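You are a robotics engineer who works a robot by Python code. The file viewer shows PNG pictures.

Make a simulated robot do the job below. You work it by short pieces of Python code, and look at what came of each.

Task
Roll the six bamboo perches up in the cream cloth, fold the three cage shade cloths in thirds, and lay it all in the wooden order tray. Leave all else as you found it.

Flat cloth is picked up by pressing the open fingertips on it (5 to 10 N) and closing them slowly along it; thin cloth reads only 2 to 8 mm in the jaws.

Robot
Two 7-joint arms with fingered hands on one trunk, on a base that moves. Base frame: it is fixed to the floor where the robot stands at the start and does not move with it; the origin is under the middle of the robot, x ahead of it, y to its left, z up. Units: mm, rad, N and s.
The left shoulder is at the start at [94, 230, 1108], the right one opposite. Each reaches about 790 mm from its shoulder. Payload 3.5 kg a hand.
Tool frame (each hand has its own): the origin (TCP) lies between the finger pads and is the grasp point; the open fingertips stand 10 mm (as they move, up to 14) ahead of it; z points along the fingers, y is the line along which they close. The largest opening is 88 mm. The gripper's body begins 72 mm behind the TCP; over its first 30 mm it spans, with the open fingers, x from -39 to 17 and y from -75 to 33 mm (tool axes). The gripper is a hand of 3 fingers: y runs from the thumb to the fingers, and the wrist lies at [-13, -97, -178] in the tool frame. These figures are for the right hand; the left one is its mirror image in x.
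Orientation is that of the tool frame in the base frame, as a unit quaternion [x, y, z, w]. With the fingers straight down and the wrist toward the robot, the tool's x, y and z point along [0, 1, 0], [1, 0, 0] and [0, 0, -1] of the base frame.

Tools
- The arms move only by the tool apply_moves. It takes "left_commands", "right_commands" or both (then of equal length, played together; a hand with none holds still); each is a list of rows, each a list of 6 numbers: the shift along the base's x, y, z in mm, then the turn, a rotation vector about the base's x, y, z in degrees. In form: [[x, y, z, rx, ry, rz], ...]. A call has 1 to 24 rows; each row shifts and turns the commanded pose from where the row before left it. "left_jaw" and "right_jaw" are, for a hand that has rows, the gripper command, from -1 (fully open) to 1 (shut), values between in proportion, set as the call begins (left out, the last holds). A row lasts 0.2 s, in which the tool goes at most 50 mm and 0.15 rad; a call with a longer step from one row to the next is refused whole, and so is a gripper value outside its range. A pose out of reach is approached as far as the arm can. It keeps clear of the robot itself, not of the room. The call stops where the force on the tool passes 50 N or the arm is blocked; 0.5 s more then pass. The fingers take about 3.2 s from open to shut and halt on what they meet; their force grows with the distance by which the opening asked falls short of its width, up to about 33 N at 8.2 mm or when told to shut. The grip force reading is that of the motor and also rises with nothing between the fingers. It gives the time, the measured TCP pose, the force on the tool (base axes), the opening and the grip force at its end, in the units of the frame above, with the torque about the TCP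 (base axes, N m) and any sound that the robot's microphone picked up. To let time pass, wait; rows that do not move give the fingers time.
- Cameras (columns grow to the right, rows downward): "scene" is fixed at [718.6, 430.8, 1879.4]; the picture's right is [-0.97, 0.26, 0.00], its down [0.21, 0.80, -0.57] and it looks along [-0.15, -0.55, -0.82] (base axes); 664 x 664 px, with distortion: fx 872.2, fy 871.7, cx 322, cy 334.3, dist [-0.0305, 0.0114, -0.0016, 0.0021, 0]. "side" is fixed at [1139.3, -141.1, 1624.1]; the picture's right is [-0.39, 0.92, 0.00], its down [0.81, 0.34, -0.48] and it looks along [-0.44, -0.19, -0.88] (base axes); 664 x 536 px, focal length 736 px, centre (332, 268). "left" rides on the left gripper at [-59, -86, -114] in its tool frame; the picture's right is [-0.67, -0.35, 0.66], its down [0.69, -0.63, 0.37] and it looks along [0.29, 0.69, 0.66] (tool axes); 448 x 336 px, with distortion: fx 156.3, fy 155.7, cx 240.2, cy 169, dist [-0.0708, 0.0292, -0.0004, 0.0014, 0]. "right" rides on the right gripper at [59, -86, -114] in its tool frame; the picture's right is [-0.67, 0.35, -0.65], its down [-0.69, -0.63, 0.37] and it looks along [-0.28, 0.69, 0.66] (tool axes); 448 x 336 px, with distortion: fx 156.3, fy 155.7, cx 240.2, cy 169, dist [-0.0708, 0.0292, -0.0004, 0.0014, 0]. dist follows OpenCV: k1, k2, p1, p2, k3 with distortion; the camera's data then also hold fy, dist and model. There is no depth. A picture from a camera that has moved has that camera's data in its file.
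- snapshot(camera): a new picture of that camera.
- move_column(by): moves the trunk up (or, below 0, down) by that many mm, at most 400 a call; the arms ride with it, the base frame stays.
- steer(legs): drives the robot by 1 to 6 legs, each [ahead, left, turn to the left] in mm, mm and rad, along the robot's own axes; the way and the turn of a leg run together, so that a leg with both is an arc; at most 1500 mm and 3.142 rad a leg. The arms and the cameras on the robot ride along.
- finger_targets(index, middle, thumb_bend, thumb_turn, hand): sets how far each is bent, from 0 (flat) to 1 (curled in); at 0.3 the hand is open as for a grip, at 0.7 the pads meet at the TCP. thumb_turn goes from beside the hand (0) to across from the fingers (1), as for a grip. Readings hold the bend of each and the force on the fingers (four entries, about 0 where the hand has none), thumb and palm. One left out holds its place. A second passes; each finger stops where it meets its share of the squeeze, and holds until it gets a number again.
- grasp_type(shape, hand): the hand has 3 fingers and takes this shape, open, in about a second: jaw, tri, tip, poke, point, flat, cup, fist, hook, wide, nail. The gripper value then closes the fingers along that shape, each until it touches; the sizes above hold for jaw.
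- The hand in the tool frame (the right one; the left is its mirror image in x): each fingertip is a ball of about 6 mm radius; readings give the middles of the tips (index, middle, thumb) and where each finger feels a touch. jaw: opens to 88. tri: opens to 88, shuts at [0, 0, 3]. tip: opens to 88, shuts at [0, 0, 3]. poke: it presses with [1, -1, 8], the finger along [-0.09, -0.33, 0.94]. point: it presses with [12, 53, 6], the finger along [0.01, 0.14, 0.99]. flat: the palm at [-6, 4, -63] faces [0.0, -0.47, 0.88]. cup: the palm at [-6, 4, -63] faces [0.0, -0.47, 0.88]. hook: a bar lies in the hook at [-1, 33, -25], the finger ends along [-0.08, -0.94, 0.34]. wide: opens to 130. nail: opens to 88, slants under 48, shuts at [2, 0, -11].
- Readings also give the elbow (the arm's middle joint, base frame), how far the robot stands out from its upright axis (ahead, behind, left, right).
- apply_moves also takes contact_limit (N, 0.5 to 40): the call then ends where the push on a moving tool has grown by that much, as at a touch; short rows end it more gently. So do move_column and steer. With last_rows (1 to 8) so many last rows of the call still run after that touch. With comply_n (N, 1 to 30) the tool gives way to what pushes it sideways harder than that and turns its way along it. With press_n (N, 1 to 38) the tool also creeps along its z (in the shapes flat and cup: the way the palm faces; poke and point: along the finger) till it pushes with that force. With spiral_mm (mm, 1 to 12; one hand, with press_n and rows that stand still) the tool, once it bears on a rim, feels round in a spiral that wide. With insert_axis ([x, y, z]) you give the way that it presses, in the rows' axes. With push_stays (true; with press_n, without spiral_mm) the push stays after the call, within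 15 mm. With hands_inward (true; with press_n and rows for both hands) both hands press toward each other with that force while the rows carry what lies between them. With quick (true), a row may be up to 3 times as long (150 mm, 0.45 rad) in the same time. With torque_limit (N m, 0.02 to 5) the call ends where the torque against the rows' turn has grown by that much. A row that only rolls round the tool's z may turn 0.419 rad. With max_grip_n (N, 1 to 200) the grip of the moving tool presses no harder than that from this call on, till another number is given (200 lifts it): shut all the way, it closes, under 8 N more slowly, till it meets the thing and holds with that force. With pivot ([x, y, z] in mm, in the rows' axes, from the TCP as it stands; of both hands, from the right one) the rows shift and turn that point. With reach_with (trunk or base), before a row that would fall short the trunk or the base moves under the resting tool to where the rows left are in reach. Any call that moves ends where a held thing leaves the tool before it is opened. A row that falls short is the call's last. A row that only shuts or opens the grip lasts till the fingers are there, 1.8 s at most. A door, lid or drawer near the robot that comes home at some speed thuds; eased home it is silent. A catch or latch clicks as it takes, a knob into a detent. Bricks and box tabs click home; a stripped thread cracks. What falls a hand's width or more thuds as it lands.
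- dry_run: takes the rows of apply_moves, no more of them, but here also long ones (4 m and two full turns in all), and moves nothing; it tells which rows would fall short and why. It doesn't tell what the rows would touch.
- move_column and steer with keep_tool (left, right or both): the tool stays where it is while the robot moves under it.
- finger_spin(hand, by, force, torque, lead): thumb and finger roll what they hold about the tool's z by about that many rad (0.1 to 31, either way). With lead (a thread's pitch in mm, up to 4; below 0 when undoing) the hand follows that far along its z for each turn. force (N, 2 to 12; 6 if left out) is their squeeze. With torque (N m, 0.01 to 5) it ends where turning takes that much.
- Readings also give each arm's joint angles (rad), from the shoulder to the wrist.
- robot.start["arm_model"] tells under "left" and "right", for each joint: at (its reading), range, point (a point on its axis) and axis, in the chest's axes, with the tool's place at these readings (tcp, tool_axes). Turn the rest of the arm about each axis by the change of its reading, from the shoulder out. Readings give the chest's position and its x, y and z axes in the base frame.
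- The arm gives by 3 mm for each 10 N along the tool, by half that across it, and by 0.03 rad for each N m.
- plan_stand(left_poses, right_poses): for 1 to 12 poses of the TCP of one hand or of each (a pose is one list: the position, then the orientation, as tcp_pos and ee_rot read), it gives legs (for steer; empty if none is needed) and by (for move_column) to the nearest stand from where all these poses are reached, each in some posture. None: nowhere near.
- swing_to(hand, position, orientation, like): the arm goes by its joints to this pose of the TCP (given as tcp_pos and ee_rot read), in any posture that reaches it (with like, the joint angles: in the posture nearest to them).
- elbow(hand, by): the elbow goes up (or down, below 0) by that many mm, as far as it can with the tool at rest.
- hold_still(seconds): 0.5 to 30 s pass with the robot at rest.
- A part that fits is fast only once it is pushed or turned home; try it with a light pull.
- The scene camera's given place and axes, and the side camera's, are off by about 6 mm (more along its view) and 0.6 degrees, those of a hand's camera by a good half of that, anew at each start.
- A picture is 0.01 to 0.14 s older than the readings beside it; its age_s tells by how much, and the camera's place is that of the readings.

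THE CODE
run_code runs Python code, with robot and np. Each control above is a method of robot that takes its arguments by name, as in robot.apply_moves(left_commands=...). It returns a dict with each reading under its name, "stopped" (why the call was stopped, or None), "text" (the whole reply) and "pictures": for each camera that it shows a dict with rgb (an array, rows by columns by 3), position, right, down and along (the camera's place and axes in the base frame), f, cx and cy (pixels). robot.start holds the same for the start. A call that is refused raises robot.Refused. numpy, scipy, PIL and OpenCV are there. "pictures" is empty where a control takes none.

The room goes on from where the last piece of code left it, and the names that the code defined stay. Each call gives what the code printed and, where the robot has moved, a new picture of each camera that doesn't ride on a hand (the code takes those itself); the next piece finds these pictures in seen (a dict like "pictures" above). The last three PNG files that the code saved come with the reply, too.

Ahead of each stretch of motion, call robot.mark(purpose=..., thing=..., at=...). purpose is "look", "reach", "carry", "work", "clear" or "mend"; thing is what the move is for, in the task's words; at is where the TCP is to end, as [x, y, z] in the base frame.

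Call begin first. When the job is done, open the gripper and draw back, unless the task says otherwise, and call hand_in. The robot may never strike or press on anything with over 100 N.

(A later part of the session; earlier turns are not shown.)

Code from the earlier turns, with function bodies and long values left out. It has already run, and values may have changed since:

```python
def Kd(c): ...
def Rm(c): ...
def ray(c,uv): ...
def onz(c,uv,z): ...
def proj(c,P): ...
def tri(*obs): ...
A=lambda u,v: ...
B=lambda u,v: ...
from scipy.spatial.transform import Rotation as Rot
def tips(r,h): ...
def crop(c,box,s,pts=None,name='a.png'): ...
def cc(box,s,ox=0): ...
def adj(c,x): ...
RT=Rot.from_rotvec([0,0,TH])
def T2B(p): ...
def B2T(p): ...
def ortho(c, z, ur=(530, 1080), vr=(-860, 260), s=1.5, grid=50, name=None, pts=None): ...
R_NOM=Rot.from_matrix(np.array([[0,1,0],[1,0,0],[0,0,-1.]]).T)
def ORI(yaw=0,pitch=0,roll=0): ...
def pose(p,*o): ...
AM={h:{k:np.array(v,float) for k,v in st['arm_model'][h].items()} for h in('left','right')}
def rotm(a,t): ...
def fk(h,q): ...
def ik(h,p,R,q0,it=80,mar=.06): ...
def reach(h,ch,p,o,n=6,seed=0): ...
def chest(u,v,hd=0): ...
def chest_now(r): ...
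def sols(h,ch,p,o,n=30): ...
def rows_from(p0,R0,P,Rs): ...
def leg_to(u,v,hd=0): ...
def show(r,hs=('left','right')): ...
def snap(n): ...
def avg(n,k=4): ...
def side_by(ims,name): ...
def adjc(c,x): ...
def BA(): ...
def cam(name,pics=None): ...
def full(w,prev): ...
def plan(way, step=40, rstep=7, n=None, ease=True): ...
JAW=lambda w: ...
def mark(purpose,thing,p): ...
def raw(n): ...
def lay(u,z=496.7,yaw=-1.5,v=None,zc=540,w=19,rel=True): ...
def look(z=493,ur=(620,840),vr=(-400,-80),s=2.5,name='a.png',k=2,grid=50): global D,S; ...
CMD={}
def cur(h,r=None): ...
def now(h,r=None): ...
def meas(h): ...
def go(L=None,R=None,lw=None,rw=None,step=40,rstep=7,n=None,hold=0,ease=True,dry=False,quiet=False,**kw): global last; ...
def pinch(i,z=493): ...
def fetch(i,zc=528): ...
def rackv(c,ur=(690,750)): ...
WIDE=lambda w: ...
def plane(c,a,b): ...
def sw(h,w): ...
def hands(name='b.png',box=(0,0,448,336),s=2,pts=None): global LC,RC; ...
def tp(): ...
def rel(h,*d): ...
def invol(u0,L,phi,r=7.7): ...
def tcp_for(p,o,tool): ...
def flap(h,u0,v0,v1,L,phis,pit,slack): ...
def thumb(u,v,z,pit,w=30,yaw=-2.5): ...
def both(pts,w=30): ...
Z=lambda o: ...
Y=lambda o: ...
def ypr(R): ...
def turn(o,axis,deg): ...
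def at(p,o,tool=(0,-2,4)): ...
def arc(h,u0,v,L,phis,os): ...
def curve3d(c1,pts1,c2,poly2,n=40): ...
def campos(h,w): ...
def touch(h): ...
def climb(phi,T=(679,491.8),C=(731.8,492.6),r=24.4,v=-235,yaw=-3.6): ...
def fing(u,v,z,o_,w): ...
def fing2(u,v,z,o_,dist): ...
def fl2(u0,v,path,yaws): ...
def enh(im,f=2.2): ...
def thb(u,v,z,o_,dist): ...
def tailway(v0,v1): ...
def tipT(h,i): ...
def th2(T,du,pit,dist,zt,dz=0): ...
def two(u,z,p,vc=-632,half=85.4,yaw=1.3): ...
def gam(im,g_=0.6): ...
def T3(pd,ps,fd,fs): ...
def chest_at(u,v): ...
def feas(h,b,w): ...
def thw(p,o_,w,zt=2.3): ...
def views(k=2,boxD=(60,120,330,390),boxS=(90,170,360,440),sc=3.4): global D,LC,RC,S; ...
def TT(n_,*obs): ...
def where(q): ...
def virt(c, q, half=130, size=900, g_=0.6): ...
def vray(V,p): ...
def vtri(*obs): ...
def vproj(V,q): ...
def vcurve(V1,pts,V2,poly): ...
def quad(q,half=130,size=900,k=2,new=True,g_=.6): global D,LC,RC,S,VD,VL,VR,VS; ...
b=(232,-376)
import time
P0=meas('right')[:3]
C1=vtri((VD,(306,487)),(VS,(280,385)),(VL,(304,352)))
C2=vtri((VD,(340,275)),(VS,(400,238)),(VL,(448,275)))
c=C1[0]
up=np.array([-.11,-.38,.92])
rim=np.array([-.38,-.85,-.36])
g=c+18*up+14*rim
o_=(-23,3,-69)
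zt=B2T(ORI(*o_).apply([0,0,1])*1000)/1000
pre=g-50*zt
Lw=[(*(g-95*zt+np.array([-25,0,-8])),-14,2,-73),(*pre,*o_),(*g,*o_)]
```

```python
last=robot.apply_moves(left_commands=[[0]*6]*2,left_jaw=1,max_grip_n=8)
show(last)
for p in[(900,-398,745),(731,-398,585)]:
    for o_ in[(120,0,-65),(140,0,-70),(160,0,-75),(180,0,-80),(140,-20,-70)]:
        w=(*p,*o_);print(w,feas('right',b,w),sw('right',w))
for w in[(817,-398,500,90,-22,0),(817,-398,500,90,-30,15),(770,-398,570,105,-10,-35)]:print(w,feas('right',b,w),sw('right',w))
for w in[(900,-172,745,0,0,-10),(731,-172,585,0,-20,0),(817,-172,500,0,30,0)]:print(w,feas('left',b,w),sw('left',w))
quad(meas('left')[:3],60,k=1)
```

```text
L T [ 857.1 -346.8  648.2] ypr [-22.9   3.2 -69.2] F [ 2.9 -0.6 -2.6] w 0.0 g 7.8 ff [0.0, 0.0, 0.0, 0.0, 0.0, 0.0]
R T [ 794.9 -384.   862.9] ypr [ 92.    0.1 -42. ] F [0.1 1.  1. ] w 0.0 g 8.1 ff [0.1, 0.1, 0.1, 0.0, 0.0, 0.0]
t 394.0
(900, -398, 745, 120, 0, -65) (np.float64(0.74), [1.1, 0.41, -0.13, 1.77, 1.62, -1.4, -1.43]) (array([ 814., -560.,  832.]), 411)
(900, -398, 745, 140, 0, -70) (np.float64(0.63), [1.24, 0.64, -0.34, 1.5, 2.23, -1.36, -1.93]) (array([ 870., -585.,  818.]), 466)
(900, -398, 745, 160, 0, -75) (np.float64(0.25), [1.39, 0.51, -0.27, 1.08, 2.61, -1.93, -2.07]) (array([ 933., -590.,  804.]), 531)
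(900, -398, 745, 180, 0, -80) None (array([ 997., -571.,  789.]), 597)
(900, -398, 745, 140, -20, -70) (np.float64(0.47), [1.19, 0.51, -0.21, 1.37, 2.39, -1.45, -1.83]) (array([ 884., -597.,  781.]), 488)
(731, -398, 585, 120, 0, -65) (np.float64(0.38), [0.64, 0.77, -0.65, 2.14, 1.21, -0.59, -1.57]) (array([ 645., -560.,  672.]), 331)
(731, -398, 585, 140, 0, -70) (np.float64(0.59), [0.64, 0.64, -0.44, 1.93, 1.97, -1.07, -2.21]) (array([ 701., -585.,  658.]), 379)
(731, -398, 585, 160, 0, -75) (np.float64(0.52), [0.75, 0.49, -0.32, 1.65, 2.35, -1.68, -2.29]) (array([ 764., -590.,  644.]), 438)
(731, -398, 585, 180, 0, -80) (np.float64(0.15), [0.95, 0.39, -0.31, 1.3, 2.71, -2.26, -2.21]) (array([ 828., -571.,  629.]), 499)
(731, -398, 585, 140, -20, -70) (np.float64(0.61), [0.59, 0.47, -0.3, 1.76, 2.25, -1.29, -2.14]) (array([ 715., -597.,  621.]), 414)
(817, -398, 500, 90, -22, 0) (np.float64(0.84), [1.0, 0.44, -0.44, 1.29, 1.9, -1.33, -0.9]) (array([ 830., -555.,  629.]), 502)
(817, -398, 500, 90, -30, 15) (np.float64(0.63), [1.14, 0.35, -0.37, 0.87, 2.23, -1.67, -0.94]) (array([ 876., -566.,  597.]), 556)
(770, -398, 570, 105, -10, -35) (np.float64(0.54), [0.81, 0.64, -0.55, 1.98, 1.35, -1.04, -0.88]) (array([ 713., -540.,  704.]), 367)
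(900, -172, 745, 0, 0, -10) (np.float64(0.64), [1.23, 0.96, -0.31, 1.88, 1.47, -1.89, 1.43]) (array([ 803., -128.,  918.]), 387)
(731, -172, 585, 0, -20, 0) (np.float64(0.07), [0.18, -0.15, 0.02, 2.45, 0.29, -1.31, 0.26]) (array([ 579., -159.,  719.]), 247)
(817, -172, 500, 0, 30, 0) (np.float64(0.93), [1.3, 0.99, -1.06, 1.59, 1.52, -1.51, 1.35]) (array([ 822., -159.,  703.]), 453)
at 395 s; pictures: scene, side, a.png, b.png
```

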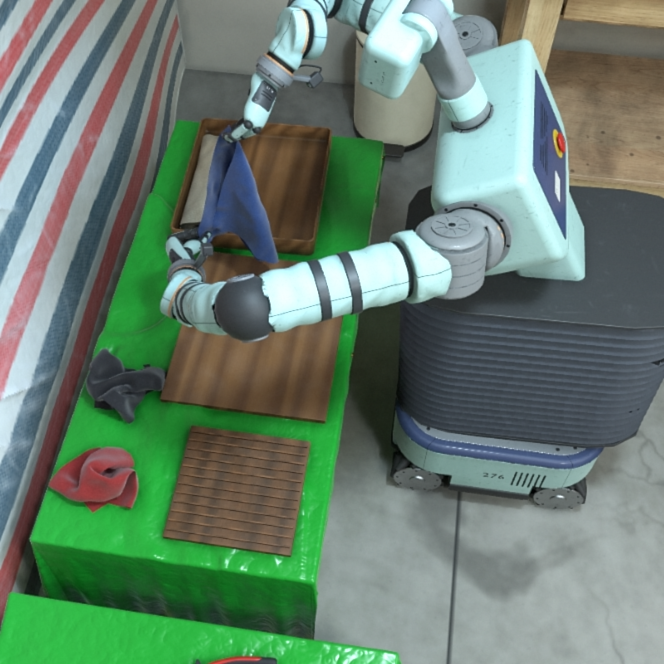

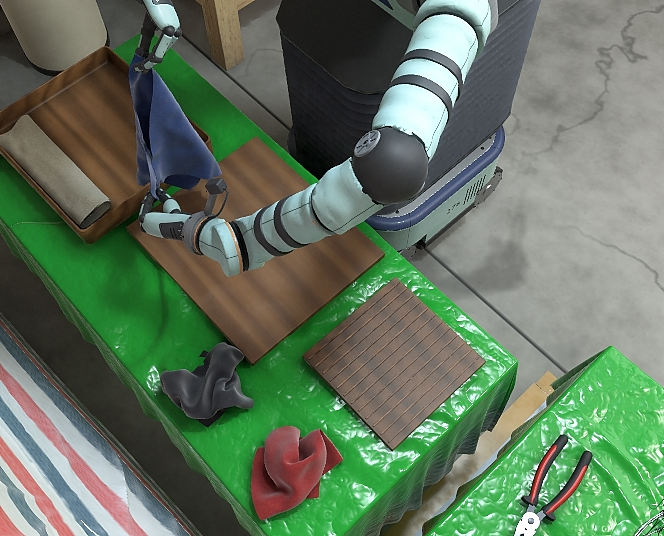

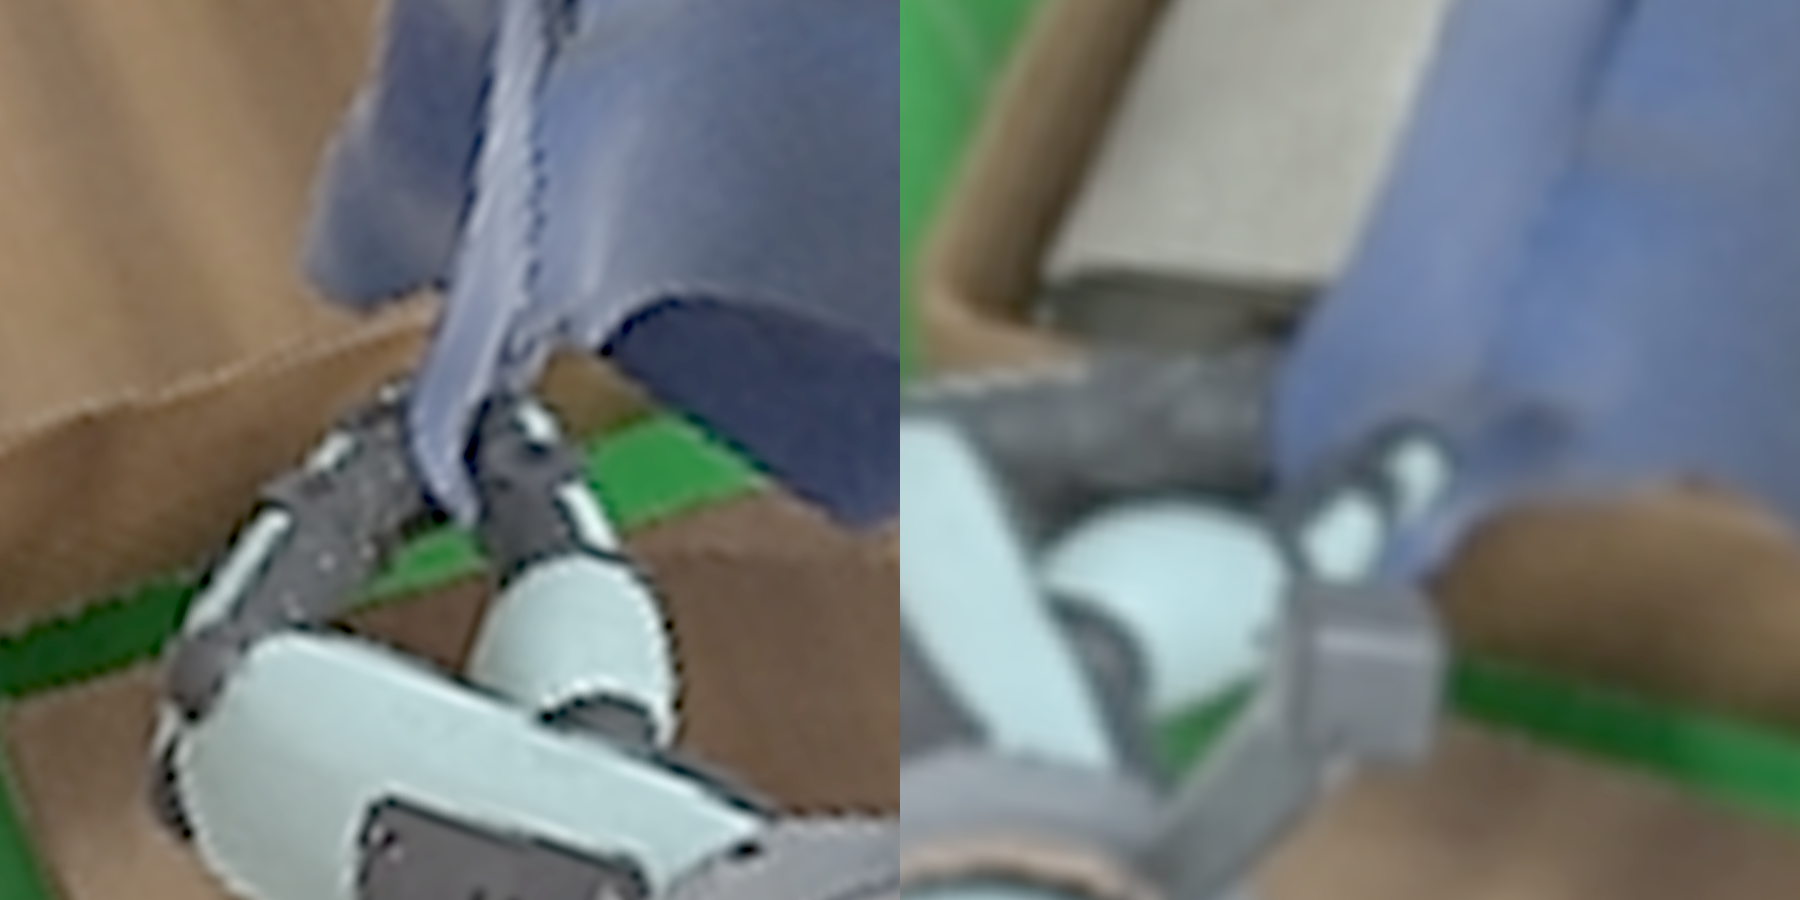

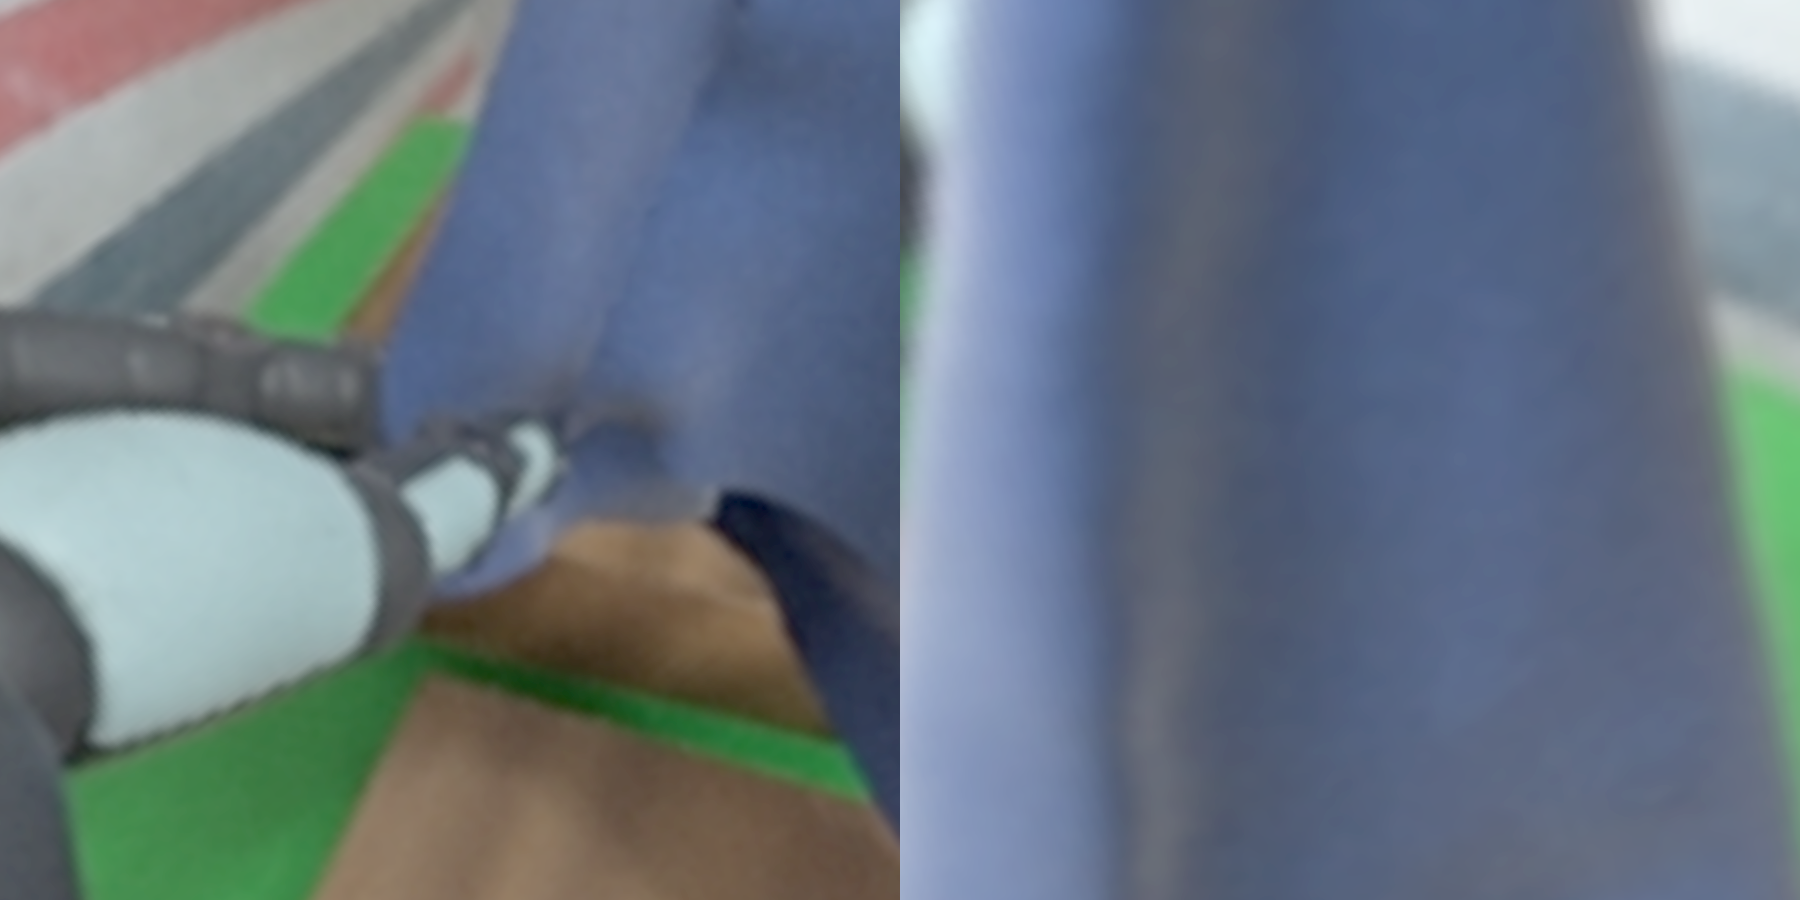

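```python
Rw=[(835,-394,852,118,0,-57),(885,-398,785,148,0,-75)]
Lw=[(872,-245,706,-12,2,-40),(885,-175,785,0,0,-4)]
go(L=Lw,R=Rw,n=20,dry=True)
mark('carry','blue shade cloth',Lw[-1])
go(L=Lw,R=Rw,n=20)
print(last['right_joint angles'],last['left_joint angles'])
quad((880,-287,660),190,k=1)
```

```text
20 left hand would fall short: row 12, 13, 14, 15, 16, 17, 18, 19 (row 12: joint 3 at its end (1 is at the shoulder); short by 10.0 mm and 0.052 rad; another posture of the arm reaches the last pose; with reach_with the robot looks for a place from which the rows are in reach)
left fingertips at the last pose, as now bent (base frame): [[743.0, -520.0, 782.0], [746.0, -508.0, 780.0], [736.0, -512.0, 781.0]]
right fingertips at the last pose, as now bent (base frame): [[652.0, -714.0, 783.0], [657.0, -715.0, 793.0], [659.0, -720.0, 787.0]]
L T [ 876.4 -225.1  723.1] ypr [ -9.2   1.4 -32.2] F [ 0.8 -2.1 -1.6] w 0.0 g 7.8 ff [0.0, 0.1, 0.0, 0.1, 0.0, 0.1]
R T [ 849.8 -394.7  841.4] ypr [127.2  -0.  -62.7] F [-1.3  2.4  3.2] w 0.0 g 7.8 ff [0.0, 0.1, 0.0, 0.1, 0.0, 0.1]
t 398.0
[1.414, 0.932, -0.506, 1.93, 1.948, -1.058, -1.267] [2.653, 1.21, -2.566, 1.887, 0.195, 0.045, 2.604]
at 401 s; pictures: scene, side, a.png, b.png
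```

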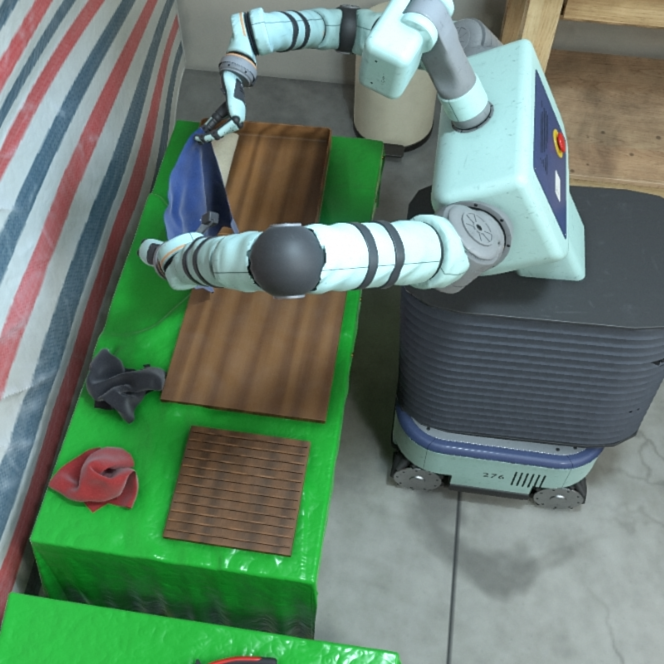

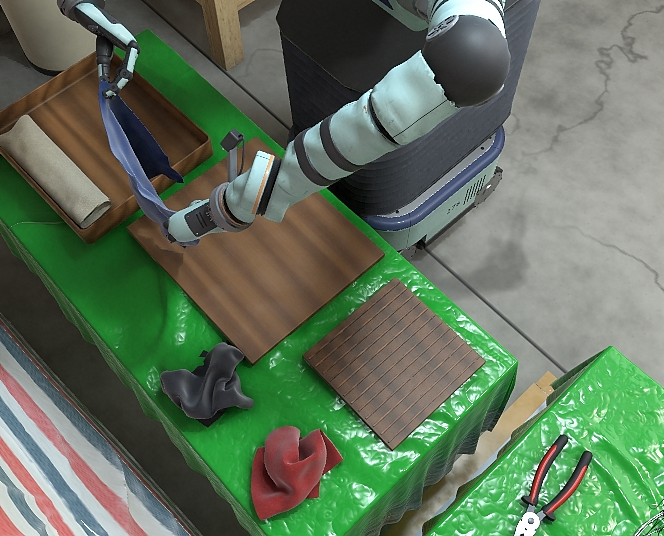

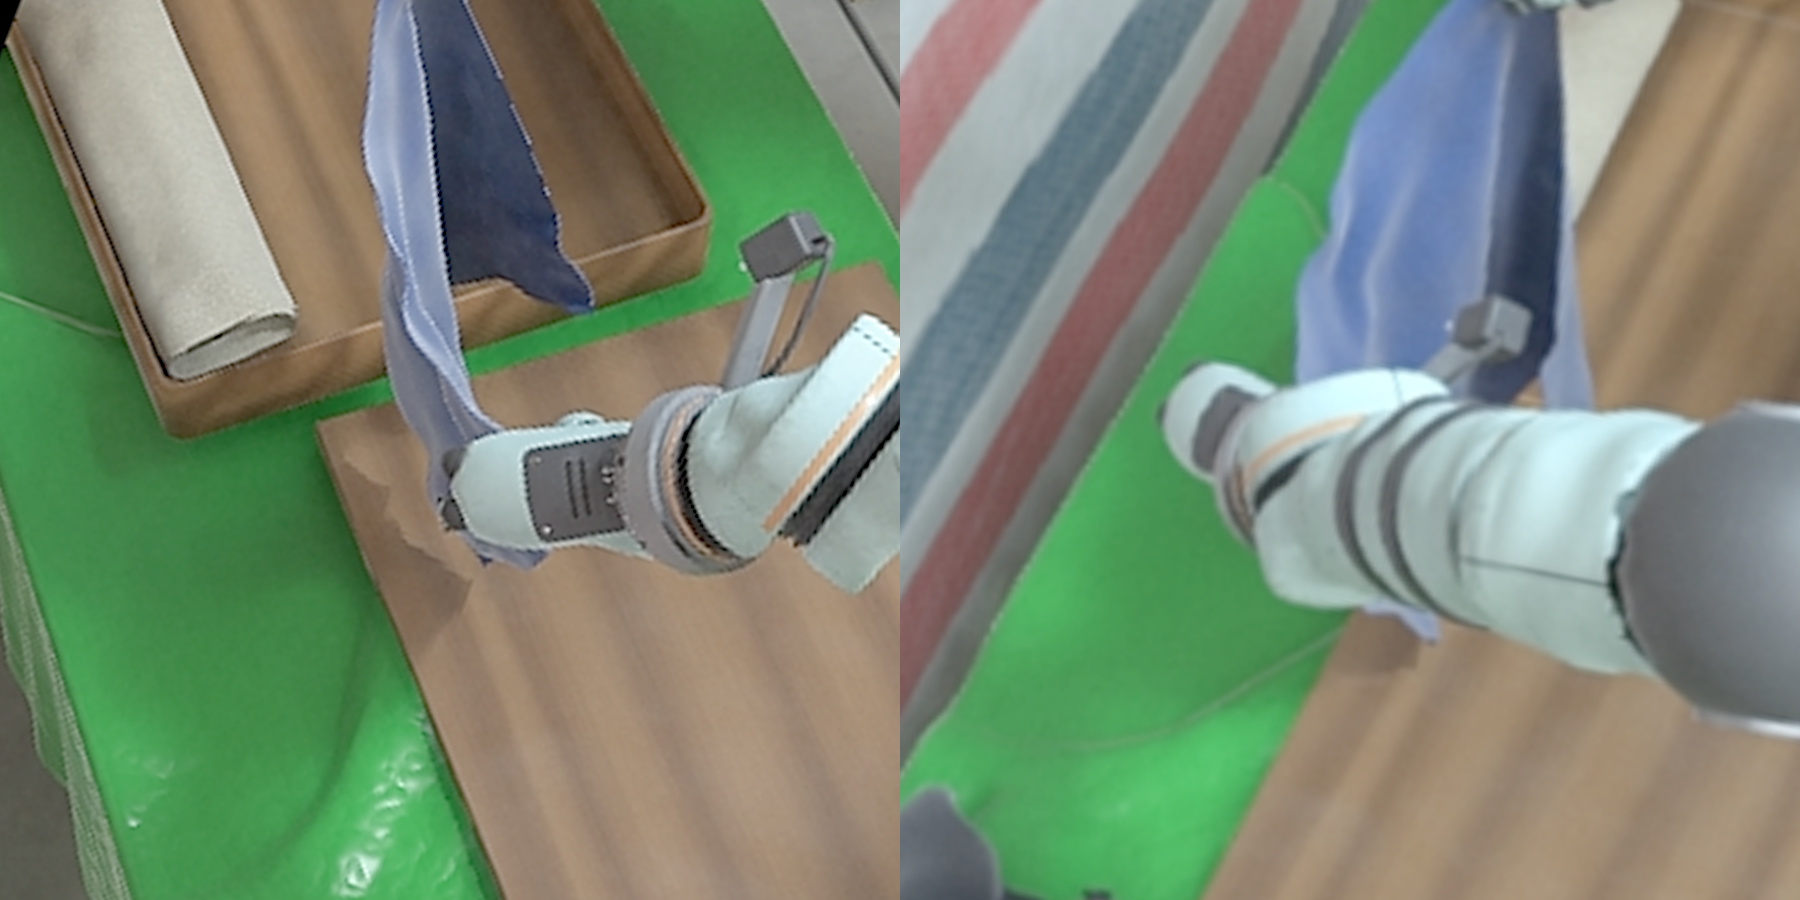

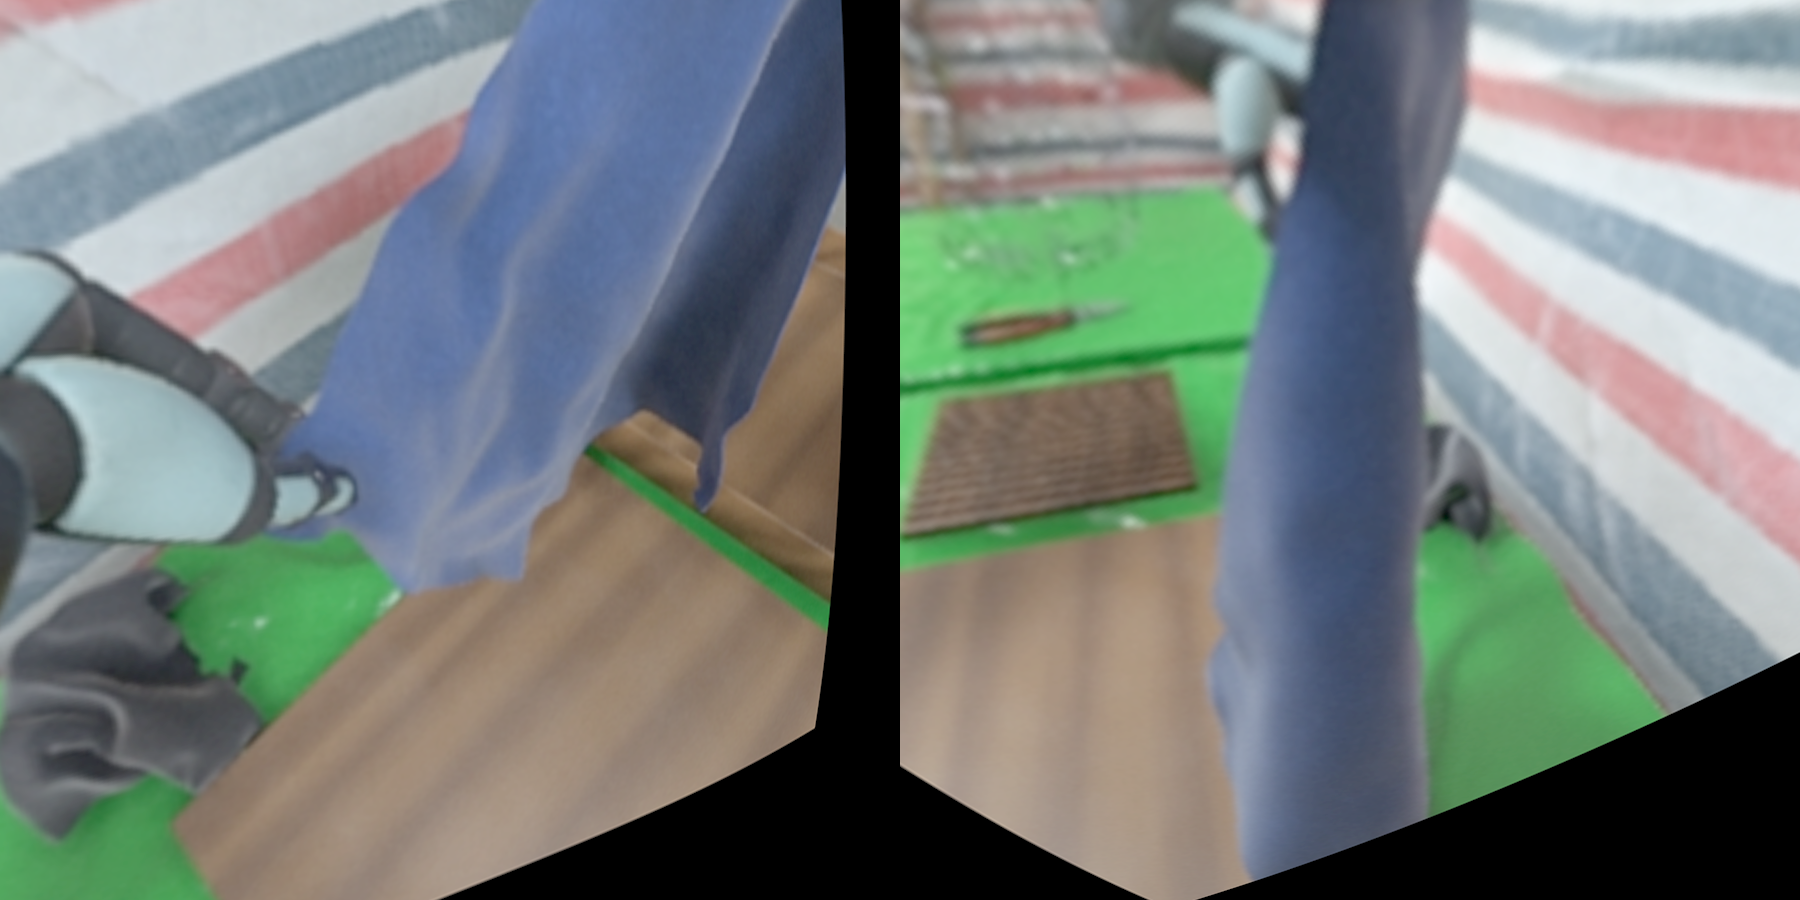

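```python
c,Rc=chest_now(last);q=np.array(last['left_joint angles'])
p,R,ax,pt=fk('left',q)
def allsols(h,p,R,n=150):
    rg=np.random.default_rng(2);out=[]
    for k in range(n):
        q0=rg.uniform(AM[h]['range'][:,0],AM[h]['range'][:,1])*.9;q0[3]=1.8
        qq=q0.copy()
        for it in range(60):
            p1,R1,ax,pt=fk(h,qq);e=np.r_[(p-p1)/300,Rot.from_matrix(R@R1.T).as_rotvec()]
            J=np.r_[np.cross(ax,p1-pt).T/300,ax.T]
            if np.linalg.norm(e)<1e-4:break
            dq=J.T@np.linalg.solve(J@J.T+1e-4*np.eye(6),e);dq*=min(1,.5/np.abs(dq).max());qq=np.clip(qq+dq,*AM[h]['range'].T)
        if np.linalg.norm(e)<1e-3:out.append(np.r_[B2T(c+Rc@fk(h,qq)[3][3]),qq])
    return np.array(sorted(out,key=lambda r:(r[8]>0,-r[2])))
A_=allsols('left',p,R)
np.set_printoptions(precision=2,suppress=True,linewidth=150)
print(A_[::2])
```

```text
[[ 620.21   25.68 1054.83    2.64    1.22   -2.54    1.89    2.86   -0.05   -0.03]
 [ 620.21   25.68 1054.83    2.64    1.22   -2.54    1.89    2.86   -0.05   -0.03]
 [ 620.21   25.68 1054.83    2.64    1.22   -2.54    1.89    2.86   -0.05   -0.03]
 [ 620.21   25.68 1054.83    2.64    1.22   -2.54    1.89    2.86   -0.05   -0.03]
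 [ 620.21   25.68 1054.83    2.64    1.22   -2.54    1.89    2.86   -0.05   -0.03]
 [ 620.21   25.68 1054.83    2.64    1.22   -2.54    1.89    2.86   -0.05   -0.03]
 [ 597.67   30.59 1025.44   -0.59    2.54    0.76    1.74    2.51   -0.19    0.4 ]
 [ 613.83   53.96 1023.41    2.47    1.34   -2.28    1.9     1.78   -0.2     1.03]
 [ 611.2    64.28 1008.24    2.38    1.38   -2.15    1.9     1.72   -0.28    1.09]
 [ 594.26   51.06  999.26   -0.77    2.46    1.02    1.74    2.07   -0.31    0.8 ]
 [ 594.03   52.3   997.33   -0.78    2.46    1.03    1.73    2.06   -0.32    0.81]
 [ 649.4  -323.41  982.52    2.53   -0.16    2.37    1.89   -0.39   -1.79   -0.68]
 [ 588.83   73.03  953.28   -1.15    2.4     1.51    1.73    1.81   -0.53    1.  ]
 [ 601.27   94.62  931.53    1.8     1.44   -1.39    1.91    1.65   -0.64    1.18]
 [ 644.38 -342.83  914.6     2.31   -0.32    2.06    1.9    -0.07   -2.08   -0.36]
 [ 643.73 -343.62  907.13    2.29   -0.33    2.02    1.9    -0.04   -2.11   -0.32]
 [ 642.28 -344.48  891.22    2.23   -0.35    1.94    1.91    0.04   -2.18   -0.24]
 [ 641.32 -344.44  881.05    2.19   -0.37    1.89    1.91    0.1    -2.22   -0.19]
 [ 596.32   98.41  866.24    1.4     1.33   -0.84    1.9     1.63   -0.93    1.21]
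 [ 639.09 -342.76  858.65    2.09   -0.39    1.77    1.91    0.22   -2.3    -0.06]
 [ 638.17 -341.48  849.82    2.05   -0.39    1.72    1.91    0.27   -2.34   -0.01]
 [ 595.04   94.57  839.43    1.28    1.26   -0.67    1.89    1.62   -1.05    1.21]
 [ 593.62   68.98  771.88    1.11    1.04   -0.34    1.88    1.59   -1.36    1.23]
 [ 593.66   61.28  759.5     1.09    0.99   -0.29    1.88    1.59   -1.43    1.23]
 [ 593.8    52.84  747.72    1.08    0.94   -0.23    1.88    1.58   -1.49    1.23]
 [ 594.17   39.47  731.88    1.06    0.86   -0.17    1.88    1.57   -1.58    1.23]
 [ 594.81   22.89  715.78    1.05    0.78   -0.1     1.88    1.56   -1.68    1.23]
 [ 596.15   -3.93  695.72    1.04    0.66    0.      1.87    1.55   -1.83    1.23]
 [ 616.97 -238.54  694.91    1.34   -0.16    0.76    1.89    1.3    -2.71    1.03]
 [ 615.12 -223.62  686.38    1.3    -0.11    0.69    1.89    1.34   -2.68    1.07]
 [ 609.62 -173.88  667.67    1.19    0.05    0.51    1.88    1.43   -2.53    1.15]
 [ 607.94 -157.01  664.25    1.16    0.1     0.45    1.88    1.45   -2.47    1.17]
 [ 604.2  -116.18  661.48    1.11    0.24    0.33    1.88    1.48   -2.32    1.19]
 [ 620.76   23.03 1057.22    2.65    1.21   -2.56    1.89    0.06    0.04    2.74]
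 [ 619.86   27.36 1053.27    2.63    1.23   -2.53    1.89   -0.5     0.05   -3.  ]
 [ 619.86   27.36 1053.27    2.63    1.23   -2.53    1.89   -0.5     0.05   -3.  ]
 [ 619.86   27.36 1053.27    2.63    1.23   -2.53    1.89   -0.5     0.05   -3.  ]
 [ 619.82   27.55 1053.1     2.63    1.23   -2.53    1.89   -0.52    0.05   -2.98]
 [ 596.22   39.97 1014.56   -0.66    2.5     0.86    1.74   -0.99    0.24   -2.64]
 [ 595.76   42.71 1011.07   -0.68    2.49    0.9     1.74   -1.05    0.25   -2.6 ]
 [ 593.93   52.79  996.55   -0.79    2.45    1.04    1.73   -1.26    0.32   -2.49]
 [ 599.76   97.31  915.25    1.68    1.42   -1.23    1.91   -1.87    0.71   -2.32]
 [ 597.76   99.18  889.6     1.52    1.38   -1.01    1.9    -1.94    0.83   -2.37]
 [ 596.79   98.96  874.62    1.44    1.35   -0.9     1.9    -1.98    0.89   -2.41]
 [ 595.76   97.32  855.85    1.35    1.31   -0.77    1.89   -2.03    0.97   -2.45]
 [ 593.76   79.32  792.07    1.15    1.11   -0.43    1.88   -2.24    1.26   -2.62]
 [ 593.68   59.15  756.36    1.09    0.97   -0.27    1.88   -2.39    1.44   -2.74]
 [ 624.39 -289.1   738.11    1.54   -0.31    1.05    1.9     1.84    2.71    1.57]
 [ 624.23 -288.2   737.09    1.54   -0.3     1.04    1.9     1.84    2.71    1.57]
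 [ 594.65   26.49  719.      1.05    0.8    -0.11    1.88   -2.58    1.66   -2.92]
 [ 616.67 -236.21  693.46    1.33   -0.15    0.75    1.89    2.13    2.71    1.86]
 [ 606.18 -138.44  662.04    1.13    0.17    0.4     1.88    2.78    2.4     2.5 ]
 [ 605.04 -125.8   661.44    1.12    0.21    0.36    1.88    2.86    2.35    2.57]]
at 401 s; pictures: none, as the robot has not moved
```

```python
PR=meas('right')[:3]
def pose_c(w): return Rc.T@(T2B(w[:3])-c),Rc.T@ORI(*w[3:6]).as_matrix()
off=meas('left')[:3]-B2T(c+Rc@fk('left',q)[0]);print(off)
for w in[(876,-225,723,-9,1,-32),(878,-205,760,-4,0,-20),(880,-195,775,0,0,-12)]:
  for q0 in([2.47,1.34,-2.28,1.9,1.78,-.2,1.03],[2.1,1.44,-1.8,1.9,1.68,-.45,1.15],[1.7,1.4,-1.3,1.9,1.65,-.8,1.2]):
    q1,e,a=ik('left',*pose_c(w),q0)
    T=np.array([B2T(c+Rc@fk('left',q+s*(q1-q))[0])+off for s in np.linspace(0,1,21)])
    d=np.linalg.norm(T-PR,axis=1)
    lin=T[0]+np.linspace(0,1,21)[:,None]*(T[-1]-T[0])
    print(w,q1,'dmax',d.max().round(),'dmin',d.min().round(),'dev',np.linalg.norm(T-lin,axis=1).max().round(),T[10])
```

```text
[ 1.57 -1.58 -2.77]
(876, -225, 723, -9, 1, -32) [ 2.49  1.32 -2.32  1.9   1.72 -0.17  1.09] dmax 210.0 dmin 205.0 dev 12.0 [ 887.83 -226.98  725.86]
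(876, -225, 723, -9, 1, -32) [ 2.11  1.43 -1.8   1.91  1.62 -0.45  1.18] dmax 209.0 dmin 197.0 dev 25.0 [ 896.96 -240.23  724.75]
(876, -225, 723, -9, 1, -32) [ 1.69  1.42 -1.26  1.91  1.61 -0.7   1.21] dmax 209.0 dmin 183.0 dev 46.0 [ 902.1  -263.7   721.16]
(878, -205, 760, -4, 0, -20) [ 2.77  1.26 -2.51  1.96  1.47 -0.38  1.52] dmax 208.0 dmin 202.0 dev 21.0 [ 896.48 -218.16  750.64]
(878, -205, 760, -4, 0, -20) [ 2.3   1.45 -1.85  1.98  1.52 -0.76  1.46] dmax 208.0 dmin 193.0 dev 37.0 [ 909.78 -231.03  751.67]
(878, -205, 760, -4, 0, -20) [ 1.86  1.45 -1.29  1.98  1.55 -1.    1.45] dmax 208.0 dmin 179.0 dev 54.0 [ 914.34 -254.03  747.61]
(880, -195, 775, 0, 0, -12) [ 2.84  1.22 -2.5   1.97  1.51 -0.59  1.61] dmax 212.0 dmin 201.0 dev 32.0 [ 906.72 -215.58  761.96]
(880, -195, 775, 0, 0, -12) [ 2.38  1.41 -1.87  1.98  1.54 -0.98  1.59] dmax 212.0 dmin 193.0 dev 47.0 [ 919.91 -226.58  763.77]
(880, -195, 775, 0, 0, -12) [ 1.96  1.42 -1.32  1.99  1.56 -1.23  1.59] dmax 212.0 dmin 179.0 dev 61.0 [ 924.41 -248.95  759.66]
at 401 s; pictures: none, as the robot has not moved
```

```python
w=(878,-205,760,-4,0,-20)
mark('carry','blue shade cloth',w)
last=robot.swing_to(hand='left',position=[float(x) for x in T2B(w[:3])],orientation=[float(x) for x in ORI(*w[3:]).as_quat()],like=[2.3,1.45,-1.85,1.98,1.52,-.76,1.46])
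CMD.clear();show(last);print(last['left_joint angles'])
Rw=[(885,-398,780,148,0,-75)];Lw=[(885,-175,780,0,0,-4)]
def dry(L=None,R=None,n=None,ease=True):
    rows=plan({h:w for h,w in(('left',L),('right',R)) if w is not None},40,7,n,ease)
    t=robot.dry_run(**{h+'_commands':r[:24] for h,r in rows.items()})['text'].split('\n');t=[l for l in t if 'fingertips' not in l];print(len(next(iter(rows.values()))),t);return t[0].startswith('every')
if last['left_grip_force']>6 and dry(Lw,Rw,9):
    go(L=Lw,R=Rw,n=9)
print(last['right_joint angles'],last['left_joint angles'])
quad((880,-287,660),190,k=1)
```

```text
Traceback (most recent call last):
  File "code149", line 3, in <module>
    last=robot.swing_to(hand='left',position=[float(x) for x in T2B(w[:3])],orientation=[float(x) for x in ORI(*w[3:]).as_quat()],like=[2.3,1.45,-1.85,1.98,1.52,-.76,1.46])
Refused: it found no way there; nothing moved
at 401 s; pictures: scene, side
```

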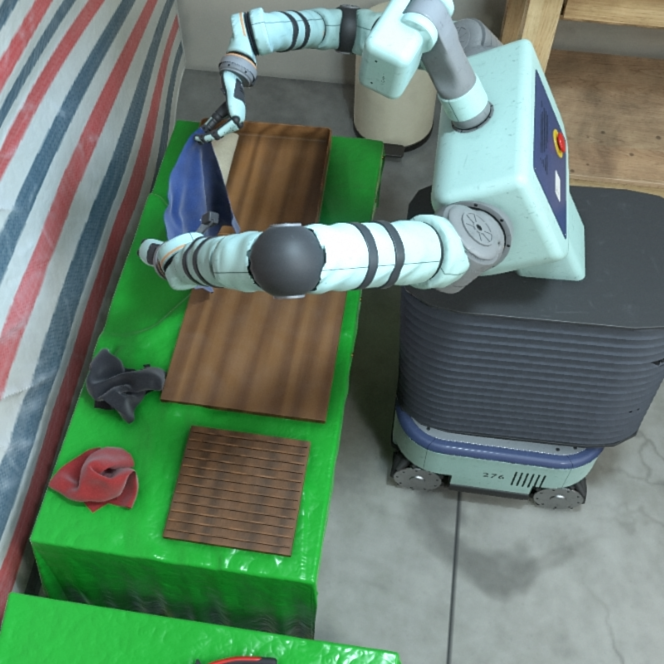

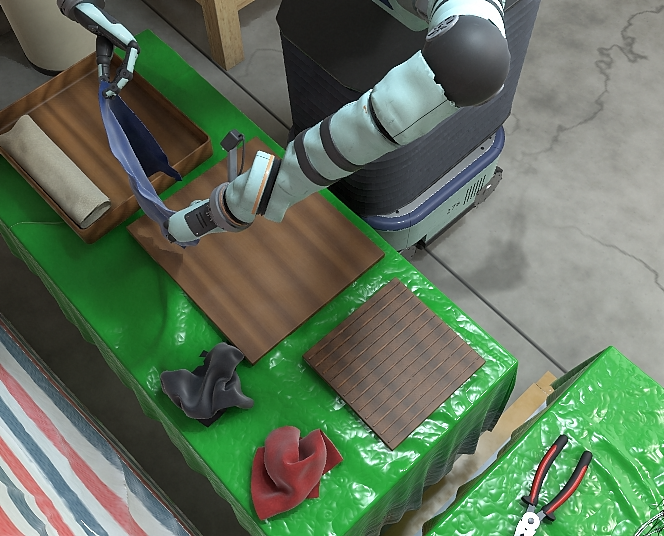

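```python
def dry(L=None,R=None,n=None,ease=True):
    rows=plan({h:w for h,w in(('left',L),('right',R)) if w is not None},40,7,n,ease)
    t=robot.dry_run(**{h+'_commands':r[:24] for h,r in rows.items()})['text'].split('\n');t=[l for l in t if 'fingertips' not in l];print(len(next(iter(rows.values()))),t);return t[0].startswith('every')
def q2w(h,qq):
    p_,R_,_,_=fk(h,qq);e=(RT.inv()*Rot.from_matrix(Rc@R_)*R_NOM.inv()).as_euler('ZYX',degrees=True);return np.r_[B2T(c+Rc@p_)+off,e]
CMD.clear()
print(q2w('left',q),meas('left'))
for d in(-.2,-.4):print(q2w('left',q+np.array([0,0,0,0,0,d,0])))
Rw=[(858,-396,830,132,0,-65),(885,-398,780,148,0,-75)]
for d in(-.2,-.3):
    o_=q2w('left',q+np.array([0,0,0,0,0,d,0]))[3:]
    for p_ in[(878,-215,735),(880,-220,725)]:
        Lw=[(*p_,*o_),(885,-175,780,0,0,-4)];print(np.round(Lw[0]));dry(Lw,Rw,14)
```

```text
[ 876.44 -225.15  723.1    -9.17    1.37  -32.13] [ 876.44 -225.15  723.1    -9.2     1.44  -32.16]
[ 905.42 -204.58  725.69   -6.45   -6.85  -24.74]
[ 932.33 -183.16  735.03   -4.76  -15.34  -17.54]
[ 878. -215.  735.   -6.   -7.  -25.]
14 ['every row is in reach']
[ 880. -220.  725.   -6.   -7.  -25.]
14 ['every row is in reach']
[ 878. -215.  735.   -5.  -11.  -21.]
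14 ['every row is in reach']
[ 880. -220.  725.   -5.  -11.  -21.]
14 ['every row is in reach']
at 401 s; pictures: scene, side
```

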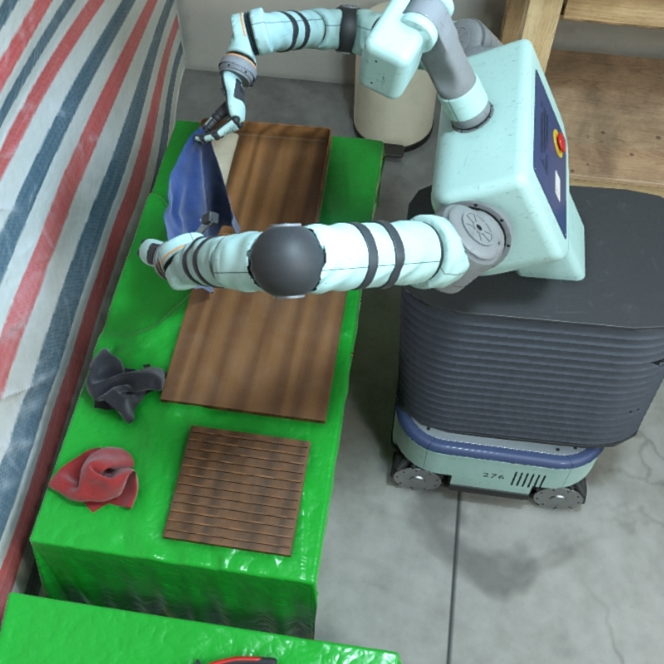

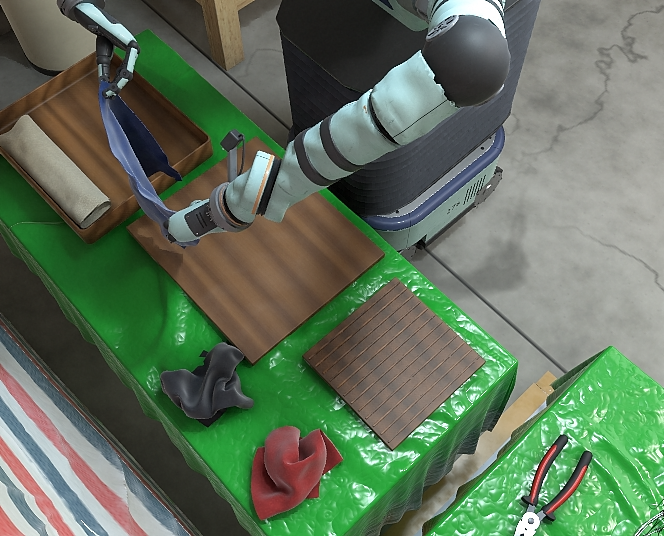

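```python
Lw=[(880,-212,738,-5,-10,-21),(885,-175,780,0,-8,-4)]
mark('carry','blue shade cloth',Lw[-1])
if dry(Lw,Rw,12): go(L=Lw,R=Rw,n=12)
print(last['right_joint angles'],last['left_joint angles'])
quad((880,-287,660),190,k=1)
```

```text
12 ['every row is in reach']
L T [ 885.61 -175.2   780.1 ] ypr [ 0.01 -8.18 -4.26] F [-0.09 -0.8  -0.9 ] w 0.0 g 8.1 ff [0.0, 0.0, 0.0, 0.1, 0.0, 0.1]
R T [ 885.22 -398.1   779.4 ] ypr [148.06   0.12 -74.74] F [-0.19  4.94  1.6 ] w 0.0 g 7.6 ff [0.0, 0.0, 0.0, 0.0, 0.0, 0.0]
t 404.1
[1.304, 0.695, -0.382, 1.482, 2.454, -1.424, -2.032] [2.897, 1.234, -2.55, 2.054, 1.199, -0.716, 1.88]
at 405 s; pictures: scene, side, a.png, b.png
```

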